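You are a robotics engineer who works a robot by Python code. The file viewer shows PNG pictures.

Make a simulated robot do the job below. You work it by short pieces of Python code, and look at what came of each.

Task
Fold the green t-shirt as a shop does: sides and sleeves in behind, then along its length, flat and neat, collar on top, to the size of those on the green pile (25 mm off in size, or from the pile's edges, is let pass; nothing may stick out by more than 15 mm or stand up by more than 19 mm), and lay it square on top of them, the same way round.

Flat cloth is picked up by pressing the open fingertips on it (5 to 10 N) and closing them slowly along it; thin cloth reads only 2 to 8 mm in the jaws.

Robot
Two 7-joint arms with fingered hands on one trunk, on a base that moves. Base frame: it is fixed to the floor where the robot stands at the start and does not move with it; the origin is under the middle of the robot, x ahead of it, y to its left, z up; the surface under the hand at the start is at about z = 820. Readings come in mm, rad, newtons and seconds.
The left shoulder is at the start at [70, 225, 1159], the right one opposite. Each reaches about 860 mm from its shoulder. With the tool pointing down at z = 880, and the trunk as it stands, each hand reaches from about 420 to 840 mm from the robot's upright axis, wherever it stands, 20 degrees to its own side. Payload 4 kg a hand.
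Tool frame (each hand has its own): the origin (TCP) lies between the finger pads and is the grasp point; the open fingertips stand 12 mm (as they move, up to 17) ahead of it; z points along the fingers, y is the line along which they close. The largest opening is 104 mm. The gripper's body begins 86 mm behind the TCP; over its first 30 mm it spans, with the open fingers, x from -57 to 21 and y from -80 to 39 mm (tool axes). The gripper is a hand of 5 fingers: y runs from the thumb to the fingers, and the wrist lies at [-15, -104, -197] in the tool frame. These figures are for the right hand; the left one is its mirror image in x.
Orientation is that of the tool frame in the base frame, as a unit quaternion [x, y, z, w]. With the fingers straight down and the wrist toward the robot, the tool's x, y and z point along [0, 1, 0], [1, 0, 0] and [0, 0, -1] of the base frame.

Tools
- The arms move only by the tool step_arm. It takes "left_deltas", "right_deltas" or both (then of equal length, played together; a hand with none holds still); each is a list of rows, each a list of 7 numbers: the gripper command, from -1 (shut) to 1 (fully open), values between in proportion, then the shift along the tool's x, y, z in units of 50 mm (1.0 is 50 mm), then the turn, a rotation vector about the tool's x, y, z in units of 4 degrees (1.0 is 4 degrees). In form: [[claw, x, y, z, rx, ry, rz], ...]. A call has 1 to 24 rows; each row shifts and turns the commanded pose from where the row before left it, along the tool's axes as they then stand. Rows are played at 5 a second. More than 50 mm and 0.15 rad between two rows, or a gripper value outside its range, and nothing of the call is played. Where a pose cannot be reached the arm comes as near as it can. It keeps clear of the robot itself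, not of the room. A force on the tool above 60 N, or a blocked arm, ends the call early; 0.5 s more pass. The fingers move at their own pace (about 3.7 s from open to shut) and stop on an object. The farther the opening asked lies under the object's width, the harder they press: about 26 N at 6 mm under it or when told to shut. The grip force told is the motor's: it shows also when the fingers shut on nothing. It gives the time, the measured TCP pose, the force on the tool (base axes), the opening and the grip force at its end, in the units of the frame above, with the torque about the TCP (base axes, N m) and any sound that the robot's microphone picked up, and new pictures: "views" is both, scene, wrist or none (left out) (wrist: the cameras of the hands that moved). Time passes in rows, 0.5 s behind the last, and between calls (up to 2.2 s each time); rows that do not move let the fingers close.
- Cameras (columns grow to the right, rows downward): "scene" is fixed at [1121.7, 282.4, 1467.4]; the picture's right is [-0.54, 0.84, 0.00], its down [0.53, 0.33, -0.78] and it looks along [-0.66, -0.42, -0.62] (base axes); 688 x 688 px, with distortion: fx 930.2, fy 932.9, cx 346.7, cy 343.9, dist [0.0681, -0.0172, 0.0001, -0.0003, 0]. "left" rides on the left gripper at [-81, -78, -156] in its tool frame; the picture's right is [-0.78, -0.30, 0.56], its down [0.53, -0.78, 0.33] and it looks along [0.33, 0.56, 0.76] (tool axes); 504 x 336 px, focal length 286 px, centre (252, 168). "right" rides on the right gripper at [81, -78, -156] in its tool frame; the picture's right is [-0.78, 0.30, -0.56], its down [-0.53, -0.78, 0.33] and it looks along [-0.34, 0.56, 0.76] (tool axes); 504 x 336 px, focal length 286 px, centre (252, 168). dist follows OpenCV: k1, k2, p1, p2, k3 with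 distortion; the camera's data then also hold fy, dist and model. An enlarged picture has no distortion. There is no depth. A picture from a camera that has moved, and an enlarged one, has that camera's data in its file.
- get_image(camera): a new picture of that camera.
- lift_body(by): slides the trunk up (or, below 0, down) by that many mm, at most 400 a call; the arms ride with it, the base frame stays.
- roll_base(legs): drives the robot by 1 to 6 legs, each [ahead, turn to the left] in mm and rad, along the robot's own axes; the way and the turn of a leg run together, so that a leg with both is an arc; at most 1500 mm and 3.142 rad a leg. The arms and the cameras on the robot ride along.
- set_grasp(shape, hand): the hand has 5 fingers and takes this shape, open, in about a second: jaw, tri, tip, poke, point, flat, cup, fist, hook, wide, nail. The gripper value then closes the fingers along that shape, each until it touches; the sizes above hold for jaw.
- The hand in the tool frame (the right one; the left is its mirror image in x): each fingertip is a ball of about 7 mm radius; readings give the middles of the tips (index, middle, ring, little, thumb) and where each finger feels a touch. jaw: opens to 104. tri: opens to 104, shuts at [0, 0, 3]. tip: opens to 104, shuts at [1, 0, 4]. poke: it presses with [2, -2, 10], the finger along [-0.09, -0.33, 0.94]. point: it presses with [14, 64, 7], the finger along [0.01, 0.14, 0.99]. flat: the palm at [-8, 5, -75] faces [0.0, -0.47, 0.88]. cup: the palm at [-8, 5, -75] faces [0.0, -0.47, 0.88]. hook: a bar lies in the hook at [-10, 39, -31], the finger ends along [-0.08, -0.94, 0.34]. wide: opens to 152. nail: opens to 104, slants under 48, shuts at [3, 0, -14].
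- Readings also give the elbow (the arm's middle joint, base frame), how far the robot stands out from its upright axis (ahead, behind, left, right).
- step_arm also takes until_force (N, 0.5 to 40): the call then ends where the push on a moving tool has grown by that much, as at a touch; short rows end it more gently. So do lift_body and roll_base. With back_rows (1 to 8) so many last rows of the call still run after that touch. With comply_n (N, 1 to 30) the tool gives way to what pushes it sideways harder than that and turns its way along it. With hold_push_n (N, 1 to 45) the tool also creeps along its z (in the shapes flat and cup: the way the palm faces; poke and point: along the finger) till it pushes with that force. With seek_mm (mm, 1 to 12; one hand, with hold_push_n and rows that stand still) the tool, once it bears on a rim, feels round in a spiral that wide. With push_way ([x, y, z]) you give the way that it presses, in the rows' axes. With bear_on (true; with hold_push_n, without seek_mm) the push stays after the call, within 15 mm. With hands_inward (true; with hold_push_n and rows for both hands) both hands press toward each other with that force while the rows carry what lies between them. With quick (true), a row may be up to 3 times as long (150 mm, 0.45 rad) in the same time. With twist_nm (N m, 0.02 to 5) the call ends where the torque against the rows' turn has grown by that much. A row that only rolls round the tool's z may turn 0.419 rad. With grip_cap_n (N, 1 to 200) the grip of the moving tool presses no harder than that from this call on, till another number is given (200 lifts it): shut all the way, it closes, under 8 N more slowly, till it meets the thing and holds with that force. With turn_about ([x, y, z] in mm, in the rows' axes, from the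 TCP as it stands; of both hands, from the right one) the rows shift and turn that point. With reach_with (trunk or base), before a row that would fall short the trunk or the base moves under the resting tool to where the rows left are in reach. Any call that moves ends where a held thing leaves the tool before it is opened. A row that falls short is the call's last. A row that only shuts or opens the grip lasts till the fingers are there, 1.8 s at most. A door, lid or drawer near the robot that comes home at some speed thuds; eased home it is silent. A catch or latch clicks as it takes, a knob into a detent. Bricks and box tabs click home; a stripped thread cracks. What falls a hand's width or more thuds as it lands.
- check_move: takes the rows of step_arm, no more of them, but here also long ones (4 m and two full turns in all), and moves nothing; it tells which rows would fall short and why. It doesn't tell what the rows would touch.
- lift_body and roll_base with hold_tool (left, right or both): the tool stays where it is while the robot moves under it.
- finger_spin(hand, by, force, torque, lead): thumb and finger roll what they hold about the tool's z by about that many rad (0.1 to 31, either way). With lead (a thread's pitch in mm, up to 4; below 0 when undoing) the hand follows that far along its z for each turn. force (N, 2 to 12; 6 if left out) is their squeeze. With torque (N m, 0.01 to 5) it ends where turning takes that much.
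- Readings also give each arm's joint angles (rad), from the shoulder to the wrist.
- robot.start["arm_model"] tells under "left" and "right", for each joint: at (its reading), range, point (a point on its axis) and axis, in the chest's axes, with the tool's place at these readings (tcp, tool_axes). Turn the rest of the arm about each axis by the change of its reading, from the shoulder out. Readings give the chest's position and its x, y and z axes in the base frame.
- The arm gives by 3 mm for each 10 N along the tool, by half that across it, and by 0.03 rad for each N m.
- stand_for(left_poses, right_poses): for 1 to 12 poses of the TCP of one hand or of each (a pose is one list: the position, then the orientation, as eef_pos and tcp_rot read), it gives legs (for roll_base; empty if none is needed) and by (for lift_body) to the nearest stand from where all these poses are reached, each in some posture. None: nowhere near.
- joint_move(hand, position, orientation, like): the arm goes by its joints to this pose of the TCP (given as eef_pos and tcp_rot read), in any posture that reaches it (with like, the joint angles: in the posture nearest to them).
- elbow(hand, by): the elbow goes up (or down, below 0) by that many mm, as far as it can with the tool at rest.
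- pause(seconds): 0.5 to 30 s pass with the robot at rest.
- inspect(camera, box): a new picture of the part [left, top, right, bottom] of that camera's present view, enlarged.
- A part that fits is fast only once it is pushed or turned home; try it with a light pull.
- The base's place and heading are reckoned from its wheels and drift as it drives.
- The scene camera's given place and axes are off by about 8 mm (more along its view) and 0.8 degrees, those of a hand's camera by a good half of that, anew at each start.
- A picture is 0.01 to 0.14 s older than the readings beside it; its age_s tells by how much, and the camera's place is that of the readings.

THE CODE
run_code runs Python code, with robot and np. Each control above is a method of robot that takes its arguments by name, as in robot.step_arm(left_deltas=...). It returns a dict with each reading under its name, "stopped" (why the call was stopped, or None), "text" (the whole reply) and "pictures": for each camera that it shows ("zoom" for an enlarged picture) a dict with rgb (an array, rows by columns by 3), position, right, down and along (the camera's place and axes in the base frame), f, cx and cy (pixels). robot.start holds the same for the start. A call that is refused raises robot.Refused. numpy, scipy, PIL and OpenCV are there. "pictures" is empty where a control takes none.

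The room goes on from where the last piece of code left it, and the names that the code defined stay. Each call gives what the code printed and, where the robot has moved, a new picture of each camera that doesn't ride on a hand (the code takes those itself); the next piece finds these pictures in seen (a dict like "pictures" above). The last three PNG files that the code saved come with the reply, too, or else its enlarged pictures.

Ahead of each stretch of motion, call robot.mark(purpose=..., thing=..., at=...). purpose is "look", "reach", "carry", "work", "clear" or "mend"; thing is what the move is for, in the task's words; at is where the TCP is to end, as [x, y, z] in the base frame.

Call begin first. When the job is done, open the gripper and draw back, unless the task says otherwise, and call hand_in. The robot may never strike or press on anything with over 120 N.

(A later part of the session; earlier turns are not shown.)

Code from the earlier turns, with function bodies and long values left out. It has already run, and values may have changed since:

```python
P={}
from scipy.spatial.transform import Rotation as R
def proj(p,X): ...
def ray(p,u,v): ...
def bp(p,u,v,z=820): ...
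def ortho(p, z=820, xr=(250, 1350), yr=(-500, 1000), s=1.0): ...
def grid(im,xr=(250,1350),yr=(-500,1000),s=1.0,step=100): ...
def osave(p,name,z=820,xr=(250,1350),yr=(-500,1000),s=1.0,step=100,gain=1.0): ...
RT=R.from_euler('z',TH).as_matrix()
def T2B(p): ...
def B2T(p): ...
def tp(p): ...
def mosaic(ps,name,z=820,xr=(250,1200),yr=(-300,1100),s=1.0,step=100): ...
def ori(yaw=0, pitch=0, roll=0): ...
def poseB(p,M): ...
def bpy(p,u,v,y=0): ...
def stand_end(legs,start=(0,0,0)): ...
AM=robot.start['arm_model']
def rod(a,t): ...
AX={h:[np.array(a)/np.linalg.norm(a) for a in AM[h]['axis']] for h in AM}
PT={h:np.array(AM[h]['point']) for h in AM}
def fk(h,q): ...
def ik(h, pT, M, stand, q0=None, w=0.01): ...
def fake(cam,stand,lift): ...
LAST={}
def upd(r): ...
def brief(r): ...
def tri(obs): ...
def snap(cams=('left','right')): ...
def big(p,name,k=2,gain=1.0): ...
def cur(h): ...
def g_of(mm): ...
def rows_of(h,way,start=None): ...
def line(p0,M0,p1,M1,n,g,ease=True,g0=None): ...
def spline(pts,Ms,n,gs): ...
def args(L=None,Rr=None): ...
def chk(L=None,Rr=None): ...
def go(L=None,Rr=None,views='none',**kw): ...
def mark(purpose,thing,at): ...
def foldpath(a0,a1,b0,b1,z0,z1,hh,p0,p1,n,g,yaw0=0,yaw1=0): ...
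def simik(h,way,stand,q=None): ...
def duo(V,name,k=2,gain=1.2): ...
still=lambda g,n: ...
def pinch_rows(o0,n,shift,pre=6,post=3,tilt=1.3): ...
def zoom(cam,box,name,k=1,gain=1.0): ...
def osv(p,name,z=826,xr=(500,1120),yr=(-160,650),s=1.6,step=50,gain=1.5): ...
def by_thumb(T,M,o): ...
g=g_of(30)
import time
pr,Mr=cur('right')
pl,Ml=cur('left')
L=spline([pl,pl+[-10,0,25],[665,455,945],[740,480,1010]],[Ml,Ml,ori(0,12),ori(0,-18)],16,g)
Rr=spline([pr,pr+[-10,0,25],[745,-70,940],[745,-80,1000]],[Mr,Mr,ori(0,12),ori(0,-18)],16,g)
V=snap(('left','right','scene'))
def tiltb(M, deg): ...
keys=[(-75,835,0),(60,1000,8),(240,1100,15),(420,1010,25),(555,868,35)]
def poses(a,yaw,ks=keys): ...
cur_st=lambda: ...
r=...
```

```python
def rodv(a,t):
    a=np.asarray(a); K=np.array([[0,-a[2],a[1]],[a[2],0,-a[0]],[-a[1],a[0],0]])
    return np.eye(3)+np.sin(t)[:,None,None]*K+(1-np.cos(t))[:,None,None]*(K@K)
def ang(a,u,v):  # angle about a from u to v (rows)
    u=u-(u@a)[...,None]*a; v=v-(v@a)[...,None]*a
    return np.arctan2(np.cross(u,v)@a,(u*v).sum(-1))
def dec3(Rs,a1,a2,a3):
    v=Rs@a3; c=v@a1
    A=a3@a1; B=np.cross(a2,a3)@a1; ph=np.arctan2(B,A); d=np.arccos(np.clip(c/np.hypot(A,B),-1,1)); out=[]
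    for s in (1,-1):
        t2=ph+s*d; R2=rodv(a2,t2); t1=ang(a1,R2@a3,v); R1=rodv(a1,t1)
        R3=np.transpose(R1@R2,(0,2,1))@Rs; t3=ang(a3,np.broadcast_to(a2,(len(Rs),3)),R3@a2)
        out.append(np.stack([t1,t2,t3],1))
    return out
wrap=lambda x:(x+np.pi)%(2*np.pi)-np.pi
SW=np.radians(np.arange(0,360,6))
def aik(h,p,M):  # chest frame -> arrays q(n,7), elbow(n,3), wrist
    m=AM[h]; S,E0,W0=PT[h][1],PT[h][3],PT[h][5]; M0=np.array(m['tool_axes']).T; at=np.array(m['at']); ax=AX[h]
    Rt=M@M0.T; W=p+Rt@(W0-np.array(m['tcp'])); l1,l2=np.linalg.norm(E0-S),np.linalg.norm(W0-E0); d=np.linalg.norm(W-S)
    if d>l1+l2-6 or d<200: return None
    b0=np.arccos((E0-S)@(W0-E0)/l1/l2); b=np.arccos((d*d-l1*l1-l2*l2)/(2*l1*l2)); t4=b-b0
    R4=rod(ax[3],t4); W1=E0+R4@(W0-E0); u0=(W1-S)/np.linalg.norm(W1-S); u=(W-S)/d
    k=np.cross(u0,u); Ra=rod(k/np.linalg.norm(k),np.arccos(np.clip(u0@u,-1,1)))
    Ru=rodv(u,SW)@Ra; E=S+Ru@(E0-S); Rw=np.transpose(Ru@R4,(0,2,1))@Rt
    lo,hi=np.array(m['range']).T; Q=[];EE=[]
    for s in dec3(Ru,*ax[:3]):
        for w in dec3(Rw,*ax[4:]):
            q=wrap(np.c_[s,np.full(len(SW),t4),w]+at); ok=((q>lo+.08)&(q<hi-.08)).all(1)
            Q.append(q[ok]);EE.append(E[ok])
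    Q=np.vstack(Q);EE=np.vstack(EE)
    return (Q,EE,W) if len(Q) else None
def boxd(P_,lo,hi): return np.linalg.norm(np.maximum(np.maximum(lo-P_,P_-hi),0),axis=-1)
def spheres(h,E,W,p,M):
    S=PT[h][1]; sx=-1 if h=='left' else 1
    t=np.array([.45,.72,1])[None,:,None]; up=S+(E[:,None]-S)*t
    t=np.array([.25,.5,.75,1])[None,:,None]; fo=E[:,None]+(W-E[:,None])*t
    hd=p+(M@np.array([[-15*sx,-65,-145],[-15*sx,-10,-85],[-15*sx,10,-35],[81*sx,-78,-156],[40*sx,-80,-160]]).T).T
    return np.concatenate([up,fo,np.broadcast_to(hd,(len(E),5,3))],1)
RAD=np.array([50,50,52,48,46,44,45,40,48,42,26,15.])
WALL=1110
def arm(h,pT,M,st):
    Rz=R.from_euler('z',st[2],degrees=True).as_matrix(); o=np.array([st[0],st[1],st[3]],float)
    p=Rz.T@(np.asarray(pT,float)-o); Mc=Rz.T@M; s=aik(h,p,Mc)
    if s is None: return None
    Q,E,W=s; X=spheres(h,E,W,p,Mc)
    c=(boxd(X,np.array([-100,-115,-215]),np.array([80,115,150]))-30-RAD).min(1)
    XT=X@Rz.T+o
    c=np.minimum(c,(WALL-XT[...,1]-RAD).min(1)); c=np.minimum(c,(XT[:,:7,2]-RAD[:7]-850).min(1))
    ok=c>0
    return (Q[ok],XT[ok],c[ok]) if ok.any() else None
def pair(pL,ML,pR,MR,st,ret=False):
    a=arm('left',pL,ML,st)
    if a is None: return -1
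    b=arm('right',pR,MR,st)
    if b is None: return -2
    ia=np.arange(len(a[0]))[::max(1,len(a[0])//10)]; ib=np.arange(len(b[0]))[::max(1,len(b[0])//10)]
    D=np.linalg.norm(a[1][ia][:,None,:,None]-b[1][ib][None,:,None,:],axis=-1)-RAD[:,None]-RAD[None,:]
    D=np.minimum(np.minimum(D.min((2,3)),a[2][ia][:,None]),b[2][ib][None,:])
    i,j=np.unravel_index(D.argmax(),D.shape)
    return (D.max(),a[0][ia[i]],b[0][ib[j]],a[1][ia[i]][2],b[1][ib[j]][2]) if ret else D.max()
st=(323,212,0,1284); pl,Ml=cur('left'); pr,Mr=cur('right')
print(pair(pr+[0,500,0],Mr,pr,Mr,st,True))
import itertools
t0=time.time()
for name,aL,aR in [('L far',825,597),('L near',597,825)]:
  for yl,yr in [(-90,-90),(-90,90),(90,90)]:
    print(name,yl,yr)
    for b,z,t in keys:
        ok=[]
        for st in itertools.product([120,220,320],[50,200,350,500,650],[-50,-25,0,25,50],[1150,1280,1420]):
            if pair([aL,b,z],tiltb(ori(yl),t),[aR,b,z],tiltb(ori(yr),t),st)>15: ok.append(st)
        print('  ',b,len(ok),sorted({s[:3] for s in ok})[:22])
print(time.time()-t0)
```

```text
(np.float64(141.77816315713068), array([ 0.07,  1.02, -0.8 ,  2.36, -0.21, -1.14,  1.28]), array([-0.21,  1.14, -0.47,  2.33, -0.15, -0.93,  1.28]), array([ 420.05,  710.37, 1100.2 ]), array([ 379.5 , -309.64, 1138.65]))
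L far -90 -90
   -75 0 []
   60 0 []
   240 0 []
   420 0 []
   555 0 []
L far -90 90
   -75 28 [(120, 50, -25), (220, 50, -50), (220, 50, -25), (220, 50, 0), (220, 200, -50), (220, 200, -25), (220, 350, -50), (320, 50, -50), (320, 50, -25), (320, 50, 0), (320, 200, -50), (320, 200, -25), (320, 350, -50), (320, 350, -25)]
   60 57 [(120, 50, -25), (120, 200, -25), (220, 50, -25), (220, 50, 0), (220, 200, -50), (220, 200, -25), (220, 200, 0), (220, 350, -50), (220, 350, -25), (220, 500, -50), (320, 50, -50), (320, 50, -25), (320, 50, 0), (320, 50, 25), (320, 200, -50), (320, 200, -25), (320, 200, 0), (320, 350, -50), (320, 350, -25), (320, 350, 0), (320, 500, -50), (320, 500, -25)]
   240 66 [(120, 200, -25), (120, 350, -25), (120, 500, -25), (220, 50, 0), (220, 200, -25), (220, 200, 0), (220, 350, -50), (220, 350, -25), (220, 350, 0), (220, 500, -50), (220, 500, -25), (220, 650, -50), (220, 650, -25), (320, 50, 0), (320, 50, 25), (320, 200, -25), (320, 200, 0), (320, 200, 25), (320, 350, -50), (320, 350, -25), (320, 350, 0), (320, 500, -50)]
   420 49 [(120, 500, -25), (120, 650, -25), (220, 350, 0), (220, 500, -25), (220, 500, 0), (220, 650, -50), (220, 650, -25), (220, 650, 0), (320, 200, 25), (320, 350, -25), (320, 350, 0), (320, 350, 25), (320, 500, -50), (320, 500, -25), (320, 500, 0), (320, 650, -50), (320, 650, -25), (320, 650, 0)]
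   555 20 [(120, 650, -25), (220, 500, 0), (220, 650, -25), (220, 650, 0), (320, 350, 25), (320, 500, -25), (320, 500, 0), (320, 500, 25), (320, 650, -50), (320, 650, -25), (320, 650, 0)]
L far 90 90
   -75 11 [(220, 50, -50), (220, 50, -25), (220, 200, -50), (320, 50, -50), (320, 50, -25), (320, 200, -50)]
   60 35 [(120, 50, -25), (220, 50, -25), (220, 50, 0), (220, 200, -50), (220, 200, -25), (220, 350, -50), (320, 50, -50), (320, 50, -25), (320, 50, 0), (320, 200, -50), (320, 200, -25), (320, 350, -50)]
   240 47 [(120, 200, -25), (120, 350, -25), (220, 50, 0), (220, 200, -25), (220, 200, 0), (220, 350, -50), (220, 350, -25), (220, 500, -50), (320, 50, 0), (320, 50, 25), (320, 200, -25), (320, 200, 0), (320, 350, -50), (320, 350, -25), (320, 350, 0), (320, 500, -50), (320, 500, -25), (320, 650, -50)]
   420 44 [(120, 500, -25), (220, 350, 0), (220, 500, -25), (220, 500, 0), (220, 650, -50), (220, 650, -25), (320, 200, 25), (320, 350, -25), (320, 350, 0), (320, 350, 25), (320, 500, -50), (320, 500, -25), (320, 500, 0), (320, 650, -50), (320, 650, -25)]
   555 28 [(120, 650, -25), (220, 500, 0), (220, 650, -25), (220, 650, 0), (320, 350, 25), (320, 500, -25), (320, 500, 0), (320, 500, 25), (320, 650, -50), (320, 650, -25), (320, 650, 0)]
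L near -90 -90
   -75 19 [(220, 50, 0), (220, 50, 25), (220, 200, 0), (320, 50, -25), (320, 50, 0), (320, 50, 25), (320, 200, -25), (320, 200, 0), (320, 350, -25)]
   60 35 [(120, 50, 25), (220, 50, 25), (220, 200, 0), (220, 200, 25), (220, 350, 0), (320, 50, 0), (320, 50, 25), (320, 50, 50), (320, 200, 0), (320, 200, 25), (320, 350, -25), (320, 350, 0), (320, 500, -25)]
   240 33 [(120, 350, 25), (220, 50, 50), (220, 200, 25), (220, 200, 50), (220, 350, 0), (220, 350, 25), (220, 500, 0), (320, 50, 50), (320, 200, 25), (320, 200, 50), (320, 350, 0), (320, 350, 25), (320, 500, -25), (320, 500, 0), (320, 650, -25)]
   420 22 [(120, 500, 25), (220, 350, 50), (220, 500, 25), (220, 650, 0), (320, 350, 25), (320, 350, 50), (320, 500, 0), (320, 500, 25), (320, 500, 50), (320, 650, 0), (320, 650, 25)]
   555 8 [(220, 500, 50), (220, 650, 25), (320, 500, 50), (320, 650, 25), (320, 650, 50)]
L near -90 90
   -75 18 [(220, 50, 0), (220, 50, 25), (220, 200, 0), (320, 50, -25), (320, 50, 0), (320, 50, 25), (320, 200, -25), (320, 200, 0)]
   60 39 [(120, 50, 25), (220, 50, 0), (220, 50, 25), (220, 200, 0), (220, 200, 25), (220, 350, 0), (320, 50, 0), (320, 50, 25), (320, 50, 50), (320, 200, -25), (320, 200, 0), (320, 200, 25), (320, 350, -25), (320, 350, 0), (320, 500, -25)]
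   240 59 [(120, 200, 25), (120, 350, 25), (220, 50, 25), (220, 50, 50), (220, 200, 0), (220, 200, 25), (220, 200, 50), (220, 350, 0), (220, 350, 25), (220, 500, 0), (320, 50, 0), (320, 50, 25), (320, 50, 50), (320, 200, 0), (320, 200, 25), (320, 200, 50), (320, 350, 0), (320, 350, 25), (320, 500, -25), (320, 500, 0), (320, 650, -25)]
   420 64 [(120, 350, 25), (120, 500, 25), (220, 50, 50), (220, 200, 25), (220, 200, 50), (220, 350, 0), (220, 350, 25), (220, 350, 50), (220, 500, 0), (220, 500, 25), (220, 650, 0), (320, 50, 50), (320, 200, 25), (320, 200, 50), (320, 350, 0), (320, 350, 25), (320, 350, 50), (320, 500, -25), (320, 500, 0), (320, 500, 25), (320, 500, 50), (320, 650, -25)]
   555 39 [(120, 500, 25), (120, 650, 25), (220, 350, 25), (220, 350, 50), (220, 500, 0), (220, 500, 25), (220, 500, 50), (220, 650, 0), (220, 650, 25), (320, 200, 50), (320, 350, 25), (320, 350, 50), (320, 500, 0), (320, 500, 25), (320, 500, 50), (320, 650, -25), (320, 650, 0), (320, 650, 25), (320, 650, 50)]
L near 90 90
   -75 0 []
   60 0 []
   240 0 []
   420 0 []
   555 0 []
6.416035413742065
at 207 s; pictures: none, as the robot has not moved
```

```python
def H(h,yaw,pitch=0,lean=7):
    # lean: top of the hand outward (to the little finger's side)
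    s=-1 if h=='left' else 1
    return ori(yaw,pitch,s*lean)
print('check lean',np.round(H('left',0)@np.array([0,0,-100]),1),np.round(H('right',0)@np.array([0,0,-100]),1))
def search(pL,ML,pR,MR,A=(120,220,320),B=(50,200,350,500,650),HH=(-50,-25,0,25,50),CZ=(1150,1280,1420),thr=15):
    ok={}
    for st in itertools.product(A,B,HH,CZ):
        if pair(pL,ML,pR,MR,st)>thr: ok.setdefault(st[:3],[]).append(st[3])
    return ok
for b,z,t in keys+[(555,840,0),(540,1180,0)]:
    ok=search([825,b,z],H('left',-95,t),[597,b,z],H('right',-85,t),B=(200,350,500,650,750))
    print(b,z,t,{k:v for k,v in ok.items()})
print('touch down / final')
for a,z,t in [(400,1175,0),(550,1030,-10),(690,890,-25),(690,890,0)]:
    ca,sa=np.cos(np.radians(6)),np.sin(np.radians(6)); c=np.array([a,817+(a-400)*0.105,z])
    ok=search(c+114*np.array([-sa,ca,0]),H('left',1,t),c-114*np.array([-sa,ca,0]),H('right',11,t),A=(-100,0,100,200,300),B=(450,550,650,750),HH=(-15,0,15,30,45))
    print(a,z,t,ok)
```

```text
[1150, 1280, 1420], (220, 650, -50): [1150, 1280, 1420], (220, 750, -50): [1280], (320, 200, 25): [1150, 1280, 1420], (320, 350, -25): [1150], (320, 350, 0): [1150, 1280, 1420], (320, 500, -50): [1150, 1280, 1420], (320, 500, -25): [1150, 1280, 1420], (320, 650, -50): [1150, 1280, 1420], (320, 650, -25): [1150, 1420], (320, 750, -50): [1150, 1280, 1420]}
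420 1010 25 {(220, 500, 0): [1150, 1280], (220, 650, -25): [1150, 1280, 1420], (220, 750, -50): [1150, 1280, 1420], (220, 750, -25): [1150, 1280], (320, 350, 25): [1280], (320, 500, 0): [1150], (320, 500, 25): [1150], (320, 650, -25): [1150, 1280, 1420], (320, 650, 0): [1280], (320, 750, -50): [1150, 1280, 1420], (320, 750, -25): [1150, 1280, 1420]}
555 868 35 {(320, 750, 0): [1150]}
555 840 0 {(120, 650, -25): [1150], (220, 500, 0): [1150], (220, 650, -25): [1150, 1280], (220, 650, 0): [1150], (220, 750, -50): [1150, 1280], (220, 750, -25): [1150, 1280], (320, 350, 25): [1150], (320, 500, 0): [1280, 1420], (320, 500, 25): [1150], (320, 650, -25): [1150, 1280, 1420], (320, 650, 0): [1150, 1280], (320, 750, -50): [1150, 1280, 1420], (320, 750, -25): [1150, 1280, 1420], (320, 750, 0): [1280]}
540 1180 0 {(120, 650, -25): [1280, 1420], (220, 500, 0): [1150, 1280, 1420], (220, 650, -25): [1150, 1280, 1420], (220, 650, 0): [1420], (220, 750, -50): [1150, 1280, 1420], (220, 750, -25): [1150, 1280, 1420], (320, 350, 25): [1280], (320, 500, 0): [1150, 1280, 1420], (320, 500, 25): [1280, 1420], (320, 650, -25): [1150, 1280, 1420], (320, 650, 0): [1150, 1280, 1420], (320, 750, -50): [1150, 1280, 1420], (320, 750, -25): [1150, 1280, 1420]}
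touch down / final
400 1175 0 {(-100, 450, 0): [1280, 1420], (-100, 450, 15): [1150, 1280, 1420], (-100, 450, 30): [1150, 1280, 1420], (-100, 450, 45): [1150, 1280, 1420], (-100, 550, -15): [1150, 1280, 1420], (-100, 550, 0): [1150, 1280, 1420], (-100, 550, 15): [1150, 1280, 1420], (-100, 550, 30): [1150, 1280, 1420], (-100, 550, 45): [1150, 1280, 1420], (-100, 650, -15): [1280, 1420], (-100, 650, 0): [1420], (-100, 650, 15): [1420], (-100, 650, 30): [1150, 1280, 1420], (-100, 650, 45): [1150], (-100, 750, 0): [1420], (-100, 750, 15): [1420], (-100, 750, 30): [1150], (-100, 750, 45): [1150], (0, 450, 0): [1150, 1280, 1420], (0, 450, 15): [1150, 1280, 1420], (0, 450, 30): [1150, 1280, 1420], (0, 450, 45): [1150, 1280, 1420], (0, 550, -15): [1150, 1280, 1420], (0, 550, 0): [1150, 1280, 1420], (0, 550, 15): [1150, 1280, 1420], (0, 550, 30): [1150, 1280, 1420], (0, 550, 45): [1150], (0, 650, 15): [1420], (0, 650, 45): [1150], (100, 450, 0): [1150], (100, 450, 15): [1150, 1280, 1420], (100, 450, 30): [1150, 1280, 1420], (100, 450, 45): [1150, 1280, 1420], (100, 550, -15): [1150], (100, 550, 0): [1150], (100, 550, 15): [1150, 1280], (100, 550, 30): [1150, 1280, 1420], (100, 550, 45): [1150], (200, 450, 15): [1150], (200, 450, 30): [1150, 1280, 1420], (200, 450, 45): [1150, 1280, 1420], (200, 550, 30): [1150], (200, 550, 45): [1150], (300, 450, 45): [1150]}
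550 1030 -10 {(-100, 450, 15): [1280], (-100, 550, 15): [1150, 1280, 1420], (-100, 650, 0): [1150, 1280, 1420], (-100, 650, 15): [1150, 1280, 1420], (-100, 650, 30): [1150, 1280], (-100, 750, -15): [1150, 1280], (-100, 750, 0): [1280, 1420], (-100, 750, 15): [1150, 1280, 1420], (-100, 750, 30): [1150, 1280], (0, 450, 15): [1150, 1280, 1420], (0, 450, 30): [1150, 1280, 1420], (0, 550, 0): [1150, 1280, 1420], (0, 550, 15): [1150, 1280, 1420], (0, 550, 30): [1150, 1280, 1420], (0, 550, 45): [1150, 1280], (0, 650, -15): [1150, 1280, 1420], (0, 650, 0): [1280, 1420], (0, 650, 15): [1280, 1420], (0, 650, 30): [1150, 1280, 1420], (0, 650, 45): [1150, 1280, 1420], (0, 750, -15): [1150, 1280, 1420], (0, 750, 0): [1420], (0, 750, 15): [1280, 1420], (0, 750, 30): [1150, 1280, 1420], (100, 450, 15): [1150, 1280, 1420], (100, 450, 30): [1150, 1280, 1420], (100, 450, 45): [1150, 1280, 1420], (100, 550, 0): [1150, 1280, 1420], (100, 550, 15): [1150, 1280, 1420], (100, 550, 30): [1150, 1280, 1420], (100, 550, 45): [1150, 1280, 1420], (100, 650, -15): [1150, 1280, 1420], (100, 650, 0): [1420], (100, 650, 15): [1280, 1420], (100, 650, 30): [1280, 1420], (100, 650, 45): [1420], (100, 750, -15): [1420], (100, 750, 0): [1420], (100, 750, 15): [1420], (100, 750, 30): [1420], (100, 750, 45): [1420], (200, 450, 15): [1150, 1280, 1420], (200, 450, 30): [1150, 1280, 1420], (200, 450, 45): [1150, 1280, 1420], (200, 550, -15): [1150, 1420], (200, 550, 0): [1150, 1280, 1420], (200, 550, 15): [1150, 1280, 1420], (200, 550, 30): [1150, 1280, 1420], (200, 550, 45): [1150, 1420], (200, 650, -15): [1420], (200, 650, 0): [1420], (200, 650, 15): [1420], (200, 650, 30): [1420], (200, 750, 0): [1420], (200, 750, 15): [1420], (300, 450, 15): [1150, 1280, 1420], (300, 450, 30): [1150, 1280, 1420], (300, 450, 45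): [1150, 1280, 1420], (300, 550, -15): [1420], (300, 550, 0): [1420], (300, 550, 15): [1150, 1420], (300, 550, 30): [1150, 1280, 1420], (300, 550, 45): [1420], (300, 650, 15): [1420]}
690 890 -25 {(100, 550, 15): [1150, 1280], (100, 650, 0): [1150, 1280], (100, 650, 15): [1150, 1280], (100, 650, 30): [1150], (100, 750, -15): [1150], (100, 750, 0): [1280, 1420], (100, 750, 15): [1150, 1280], (100, 750, 30): [1150], (200, 450, 15): [1150, 1280], (200, 450, 30): [1150, 1280], (200, 550, 0): [1150, 1280], (200, 550, 15): [1150, 1280, 1420], (200, 550, 30): [1150, 1280], (200, 550, 45): [1150], (200, 650, -15): [1150, 1280], (200, 650, 0): [1150, 1280, 1420], (200, 650, 15): [1280, 1420], (200, 650, 30): [1150, 1280, 1420], (200, 650, 45): [1150, 1280], (200, 750, -15): [1150, 1280, 1420], (200, 750, 0): [1280, 1420], (200, 750, 15): [1280, 1420], (200, 750, 30): [1280, 1420], (300, 450, 15): [1150, 1280, 1420], (300, 450, 30): [1150, 1280, 1420], (300, 450, 45): [1150, 1280], (300, 550, 0): [1150, 1280, 1420], (300, 550, 15): [1150, 1280, 1420], (300, 550, 30): [1150, 1280, 1420], (300, 550, 45): [1150, 1280, 1420], (300, 650, -15): [1150, 1280, 1420], (300, 650, 0): [1150, 1280, 1420], (300, 650, 15): [1280, 1420], (300, 650, 30): [1280, 1420], (300, 650, 45): [1280, 1420], (300, 750, -15): [1280, 1420], (300, 750, 0): [1280, 1420], (300, 750, 15): [1280, 1420], (300, 750, 30): [1280, 1420], (300, 750, 45): [1420]}
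690 890 0 {(0, 550, 15): [1150, 1280], (0, 650, 0): [1150, 1280], (0, 650, 15): [1150, 1280], (0, 750, -15): [1150], (0, 750, 0): [1150, 1280], (0, 750, 15): [1150, 1280], (0, 750, 30): [1150], (100, 450, 15): [1150, 1280], (100, 450, 30): [1150], (100, 550, 0): [1150, 1280], (100, 550, 15): [1150, 1280, 1420], (100, 550, 30): [1150, 1280], (100, 550, 45): [1150], (100, 650, -15): [1150, 1280], (100, 650, 0): [1150, 1280, 1420], (100, 650, 15): [1150, 1280, 1420], (100, 650, 30): [1150, 1280, 1420], (100, 650, 45): [1150, 1280], (100, 750, -15): [1150, 1280, 1420], (100, 750, 0): [1280, 1420], (100, 750, 15): [1280, 1420], (100, 750, 30): [1150, 1280, 1420], (200, 450, 15): [1150, 1280, 1420], (200, 450, 30): [1150, 1280, 1420], (200, 450, 45): [1150, 1280], (200, 550, 0): [1150, 1280, 1420], (200, 550, 15): [1150, 1280, 1420], (200, 550, 30): [1150, 1280, 1420], (200, 550, 45): [1150, 1280, 1420], (200, 650, -15): [1150, 1280, 1420], (200, 650, 0): [1150, 1280, 1420], (200, 650, 15): [1280, 1420], (200, 650, 30): [1280, 1420], (200, 650, 45): [1280, 1420], (200, 750, -15): [1150, 1280, 1420], (200, 750, 0): [1280, 1420], (200, 750, 15): [1280, 1420], (200, 750, 30): [1280, 1420], (200, 750, 45): [1280, 1420], (300, 450, 15): [1150, 1280, 1420], (300, 450, 30): [1150, 1280, 1420], (300, 450, 45): [1150, 1280, 1420], (300, 550, -15): [1280], (300, 550, 0): [1150, 1280, 1420], (300, 550, 15): [1150, 1280, 1420], (300, 550, 30): [1150, 1280, 1420], (300, 550, 45): [1150, 1280, 1420], (300, 650, -15): [1280, 1420], (300, 650, 0): [1280, 1420], (300, 650, 15): [1280, 1420], (300, 650, 30): [1280, 1420], (300, 650, 45): [1420], (300, 750, -15): [1420], (300, 750, 0): [1280, 1420], (300, 750, 15): [1280, 1420], (300, 750, 30): [1420], (300, 750, 45): [1420]}
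at 207 s; pictures: none, as the robot has not moved
```

```python
Sx=tp(P['scene'])
def rp(st):
    Rz=R.from_euler('z',st[2],degrees=True).as_matrix(); q=dict(Sx); q['position']=Rz.T@(Sx['position']-np.array([st[0],st[1],0]))
    for k in ['right','down','along']: q[k]=Rz.T@Sx[k]
    return q
X,e=tri([(rp((150.4,214.3,-0.3)),675,210),(rp((323.2,211.8,0)),571,258)]); print('column cap corner (robot frame)',np.round(RT@X),e)
def colclear(st,cx=-60,cy=85):
    h=np.radians(st[2]); return 336-(st[0]+max(cx*np.cos(h)+cy*abs(np.sin(h)),-200*np.cos(h)+cy*abs(np.sin(h))))
K=[(-64,835,0),(90,1000,8),(240,1100,15),(390,1010,24),(540,865,32)]
def f1(k,st): return pair([818,k[0],k[1]],H('left',-90,k[2],0),[603,k[0],k[1]],H('right',90,-k[2],0),st)
def f2(z,st): return pair([820,555,z],H('left',-95,0),[600,555,z],H('right',-85,0),st)
HS=list(range(-55,56,10))
for cz in [1180,1250]:
  for a0 in [240,280,310]:
    for b0 in [250,300,350,400,450]:
        F=[[h for h in HS if f1(k,(a0,b0,h,cz))>15 and colclear((a0,b0,h))>15] for k in K]
        G=[h for h in HS if f2(838,(a0,b0,h,cz))>15 and colclear((a0,b0,h))>15]
        rg=lambda x:(x[0],x[-1]) if x else None
        print(cz,a0,b0,[rg(x) for x in F],'pick',rg(G))
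```

```text
column cap corner (robot frame) [-80. -89. 905.] [0.9, 0.9]
1180 240 250 [(-55, -25), (-55, 5), (-35, 15), (-5, 25), None] pick None
1180 240 300 [(-55, -25), (-55, -5), (-45, 15), (-15, 25), None] pick None
1180 240 350 [(-45, -35), (-55, -5), (-45, 15), (-25, 25), (5, 5)] pick None
1180 240 400 [(-45, -45), (-55, -15), (-55, 5), (-35, 25), (-5, 15)] pick None
1180 240 450 [None, (-55, -15), (-55, 5), (-35, 15), (-15, 15)] pick (5, 5)
1180 280 250 [(-55, -15), (-55, -5), (-45, 15), (-5, 35), None] pick None
1180 280 300 [(-55, -25), (-55, -5), (-45, 15), (-15, 35), (15, 15)] pick None
1180 280 350 [(-55, -35), (-55, -5), (-55, 5), (-25, 25), (5, 15)] pick None
1180 280 400 [(-55, -45), (-55, -5), (-55, 5), (-35, 15), (-5, 25)] pick (15, 15)
1180 280 450 [None, (-55, -15), (-55, 5), (-45, 5), (-15, 25)] pick (5, 15)
1180 310 250 [(-35, -15), (-35, -15), (-35, 15), (-5, 35), None] pick None
1180 310 300 [(-35, -15), (-35, -5), (-35, 5), (-15, 25), (15, 25)] pick None
1180 310 350 [(-35, -25), (-35, -5), (-35, 5), (-25, 15), (5, 25)] pick (25, 25)
1180 310 400 [(-35, -35), (-35, -5), (-35, -5), (-35, 5), (-5, 25)] pick (15, 25)
1180 310 450 [None, (-35, -15), (-35, 5), (-35, 5), (-15, 35)] pick (15, 25)
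1250 240 250 [(-55, -25), (-55, 5), (-35, 15), (-5, 15), None] pick None
1250 240 300 [(-55, -35), (-55, -5), (-45, 15), (-15, 25), None] pick None
1250 240 350 [(-45, -45), (-55, -5), (-45, 15), (-25, 25), (5, 5)] pick None
1250 240 400 [None, (-55, -15), (-55, 5), (-35, 15), (-5, 5)] pick None
1250 240 450 [None, (-55, -25), (-55, 5), (-35, 15), (-15, 5)] pick (5, 5)
1250 280 250 [(-55, -15), (-55, -5), (-45, 15), (-5, 25), None] pick None
1250 280 300 [(-55, -25), (-55, 5), (-45, 5), (-15, 25), None] pick None
1250 280 350 [(-55, -35), (-55, -5), (-55, 5), (-25, 25), (5, 15)] pick None
1250 280 400 [(-45, -45), (-55, -5), (-55, -5), (-35, 15), (-5, 15)] pick (15, 15)
1250 280 450 [None, (-55, -15), (-55, 5), (-45, 5), (-15, 15)] pick (15, 15)
1250 310 250 [(-35, -15), (-35, -5), (-35, 5), (-5, 35), None] pick None
1250 310 300 [(-35, -25), (-35, -5), (-35, -5), (-15, 25), (15, 15)] pick None
1250 310 350 [(-35, -35), (-35, -5), (-35, -5), (-25, 15), (5, 15)] pick (25, 25)
1250 310 400 [None, (-35, -5), (-35, -5), (-35, 5), (-5, 25)] pick (15, 25)
1250 310 450 [None, (-35, -15), (-35, -5), (-35, 5), (-15, 25)] pick (15, 25)
at 207 s; pictures: none, as the robot has not moved
```

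```python
print(RAD)
V=snap(('scene','left','right'))
big(V['scene'],'s.png',1.5,1.1); duo(V,'d.png',1.6,1.2)
```

```text
[50. 50. 52. 48. 46. 44. 45. 40. 48. 42. 26. 15.]
at 207 s; pictures: s.png, d.png
```

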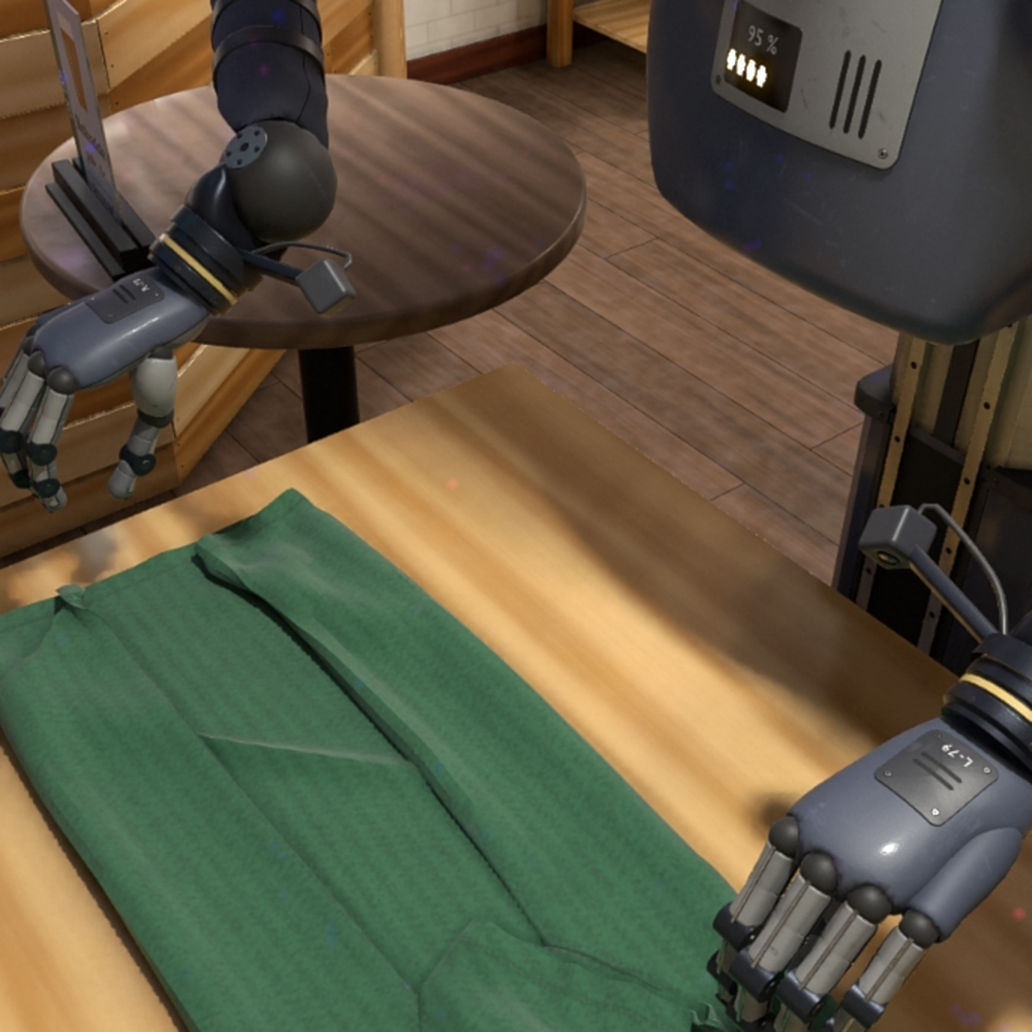

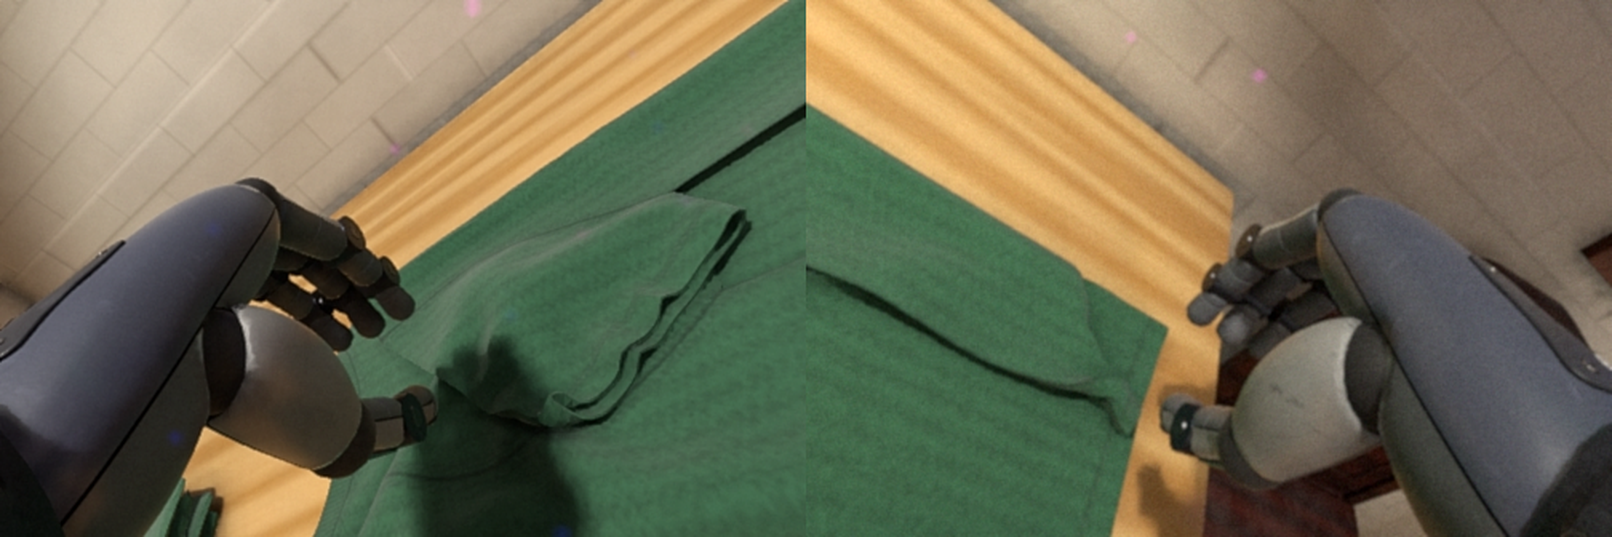

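```python
osv(V['right'],'o1.png',824,(640,920),(-160,120),3.2,20,1.5)
osv(V['scene'],'o2.png',824,(520,920),(-160,240),2.4,50,1.3)
z=zoom('right',[60,110,300,300],'z.png',2,1.5)
```

```text
at 207 s; pictures: o1.png, o2.png, z.png
```

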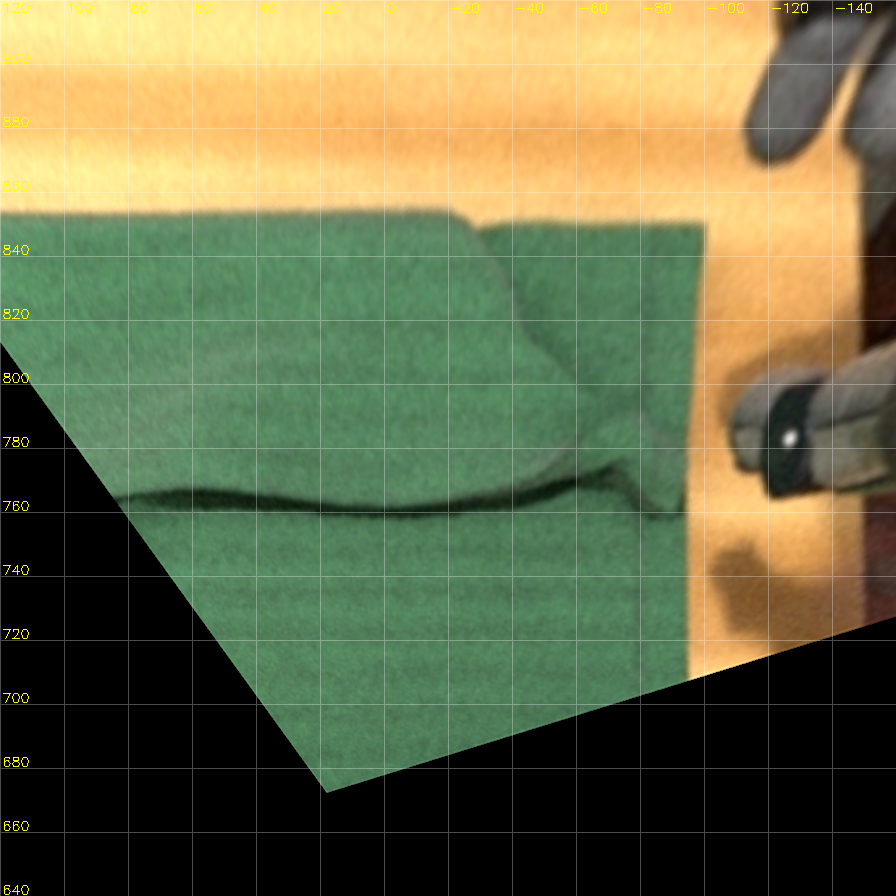

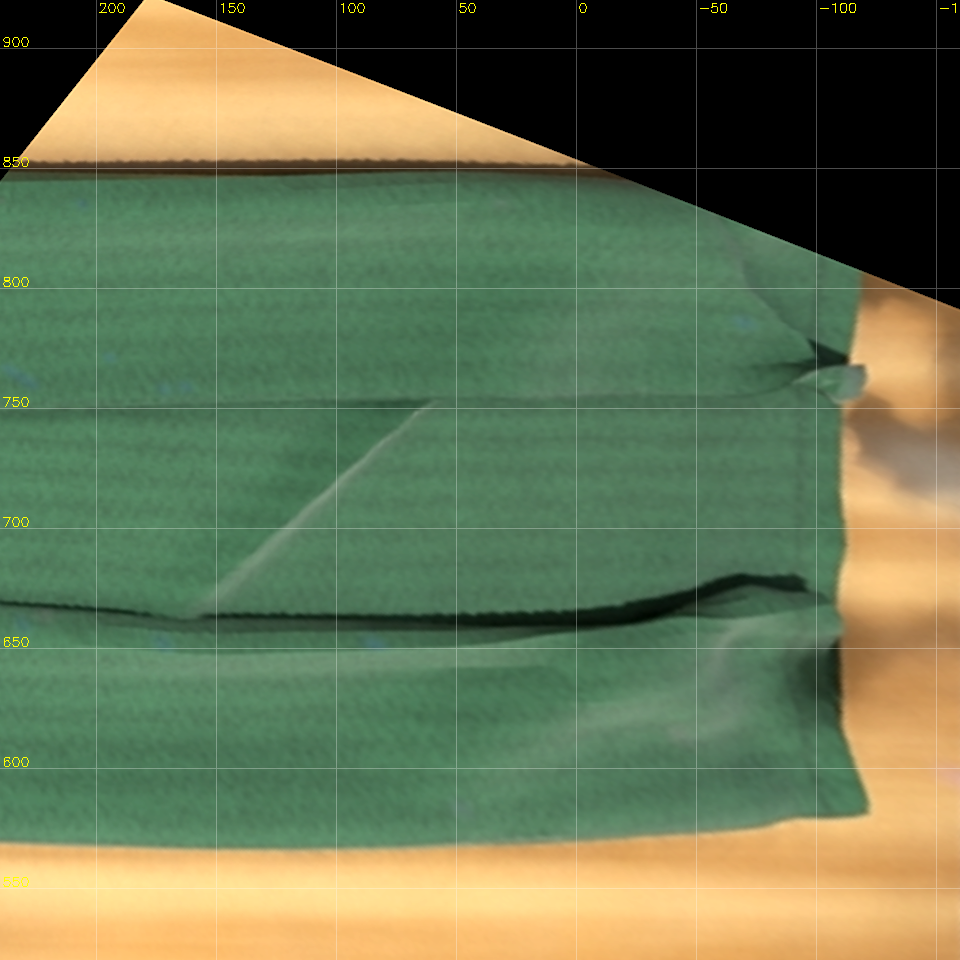

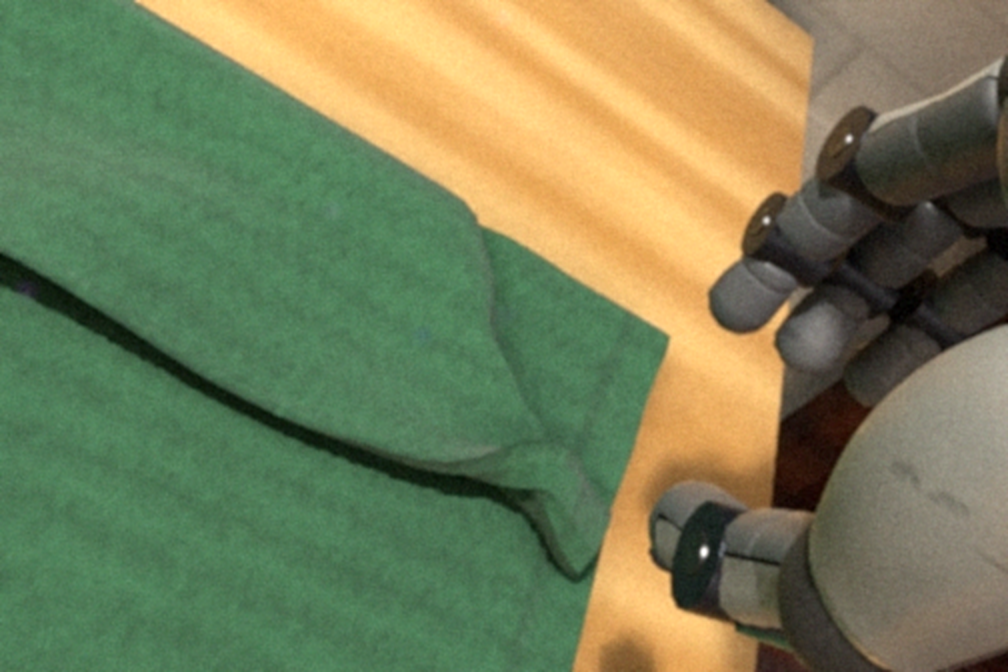

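```python
import time as _t
t0=_t.time()
K=[(-64,835,0),(90,1000,8),(240,1100,16),(390,1010,24),(540,862,32)]
for a0,b0 in [(323,212),(280,250),(240,280),(200,310),(300,300),(260,340),(300,380),(220,400)]:
    print((a0,b0))
    for k in K:
        s=''
        for hd in range(-55,56,10):
            best=max(f1(k,(a0,b0,hd,cz)) for cz in (1180,1260))
            s+=f'{int(best):4d}'
        print('  ',k,s)
    if _t.time()-t0>100: break
print('headings',list(range(-55,56,10)),_t.time()-t0)
```

```text
(323, 212)
   (-64, 835, 0)   90  90  90  90  90  68  -1  -1  -1  -1  -1  -1
   (90, 1000, 8)   82  90  90  90  90  -2  -2  -2  -1  -1  -1  -1
   (240, 1100, 16)   -2  -2  29  46  57  62  61  55  -2  -2  -1  -1
   (390, 1010, 24)   -2  -2  -2  -2  -2  60  78  90  90  90  -1  -1
   (540, 862, 32)   -2  -2  -2  -2  -2  -2  -2  -1  -1  -1  -1  -1
(280, 250)
   (-64, 835, 0)   90  90  90  90  76  -1  -1  -1  -1  -1  -1  -1
   (90, 1000, 8)   80  90  90  90  90  90  -2  -1  -1  -1  -1  -1
   (240, 1100, 16)   -2  47  74  90  90  90  90  86  -2  -1  -1  -1
   (390, 1010, 24)   -2  -2  -2  -2  -2  74  90  90  90  66  -1  -1
   (540, 862, 32)   -2  -2  -2  -2  -2  -2  -2  -1  -1  -1  -1  -1
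(240, 280)
   (-64, 835, 0)   80  90  90  88  -1  -1  -1  -1  -1  -1  -1  -1
   (90, 1000, 8)   74  90  90  90  90  90  67  -1  -1  -1  -1  -1
   (240, 1100, 16)   -2  47  77  90  90  90  90  87  -1  -1  -1  -1
   (390, 1010, 24)   -2  -2  -2  -2  64  84  90  90  82  -1  -1  -1
   (540, 862, 32)   -2  -2  -2  -2  -2  -2  -1  -1  -1  -1  -1  -1
(200, 310)
   (-64, 835, 0)   -2  90  90  -1  -1  -1  -1  -1  -1  -1  -1  -1
   (90, 1000, 8)   65  90  90  90  90  76  -1  -1  -1  -1  -1  -1
   (240, 1100, 16)   -2  -2  78  90  90  90  90  -1  -1  -1  -1  -1
   (390, 1010, 24)   -2  -2  -2  -2  71  90  90  90  -1  -1  -1  -1
   (540, 862, 32)   -2  -2  -2  -2  -2  -1  -1  -1  -1  -1  -1  -1
(300, 300)
   (-64, 835, 0)   90  90  90  90  -1  -1  -1  -1  -1  -1  -1  -1
   (90, 1000, 8)   90  90  90  90  90  90  -2  -1  -1  -1  -1  -1
   (240, 1100, 16)   43  72  90  90  90  90  77  -2  -2  -1  -1  -1
   (390, 1010, 24)   -2  -2  -2  -2  59  77  90  90  90  74  -1  -1
   (540, 862, 32)   -2  -2  -2  -2  -2  -2  -2  70  46  -1  -1  -1
(260, 340)
   (-64, 835, 0)   84  90  90  -1  -1  -1  -1  -1  -1  -1  -1  -1
   (90, 1000, 8)   88  90  90  90  90  84  -1  -1  -1  -1  -1  -1
   (240, 1100, 16)   -2  76  90  90  90  90  90  75  -1  -1  -1  -1
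   (390, 1010, 24)   -2  -2  -2  64  83  90  90  90  84  -1  -1  -1
   (540, 862, 32)   -2  -2  -2  -2  -2  -2  64  78  -1  -1  -1  -1
(300, 380)
   (-64, 835, 0)   90  90  90  -1  -1  -1  -1  -1  -1  -1  -1  -1
   (90, 1000, 8)   90  90  90  90  90  77  -1  -1  -1  -1  -1  -1
   (240, 1100, 16)   74  90  90  90  90  90  90  -2  -1  -1  -1  -1
   (390, 1010, 24)   -2  -2  45  64  77  84  85  79  -2  -1  -1  -1
   (540, 862, 32)   -2  -2  -2  -2  -2  50  74  78  78  -1  -1  -1
(220, 400)
   (-64, 835, 0)   -2  -1  -1  -1  -1  -1  -1  -1  -1  -1  -1  -1
   (90, 1000, 8)   79  90  90  90  84  -1  -1  -1  -1  -1  -1  -1
   (240, 1100, 16)   57  80  90  90  90  90  79  -1  -1  -1  -1  -1
   (390, 1010, 24)   -2  -2  -2  78  90  90  90  90  -1  -1  -1  -1
   (540, 862, 32)   -2  -2  -2  -2  -2  62  78  -1  -1  -1  -1  -1
headings [-55, -45, -35, -25, -15, -5, 5, 15, 25, 35, 45, 55] 1.9458932876586914
at 207 s; pictures: none, as the robot has not moved
```

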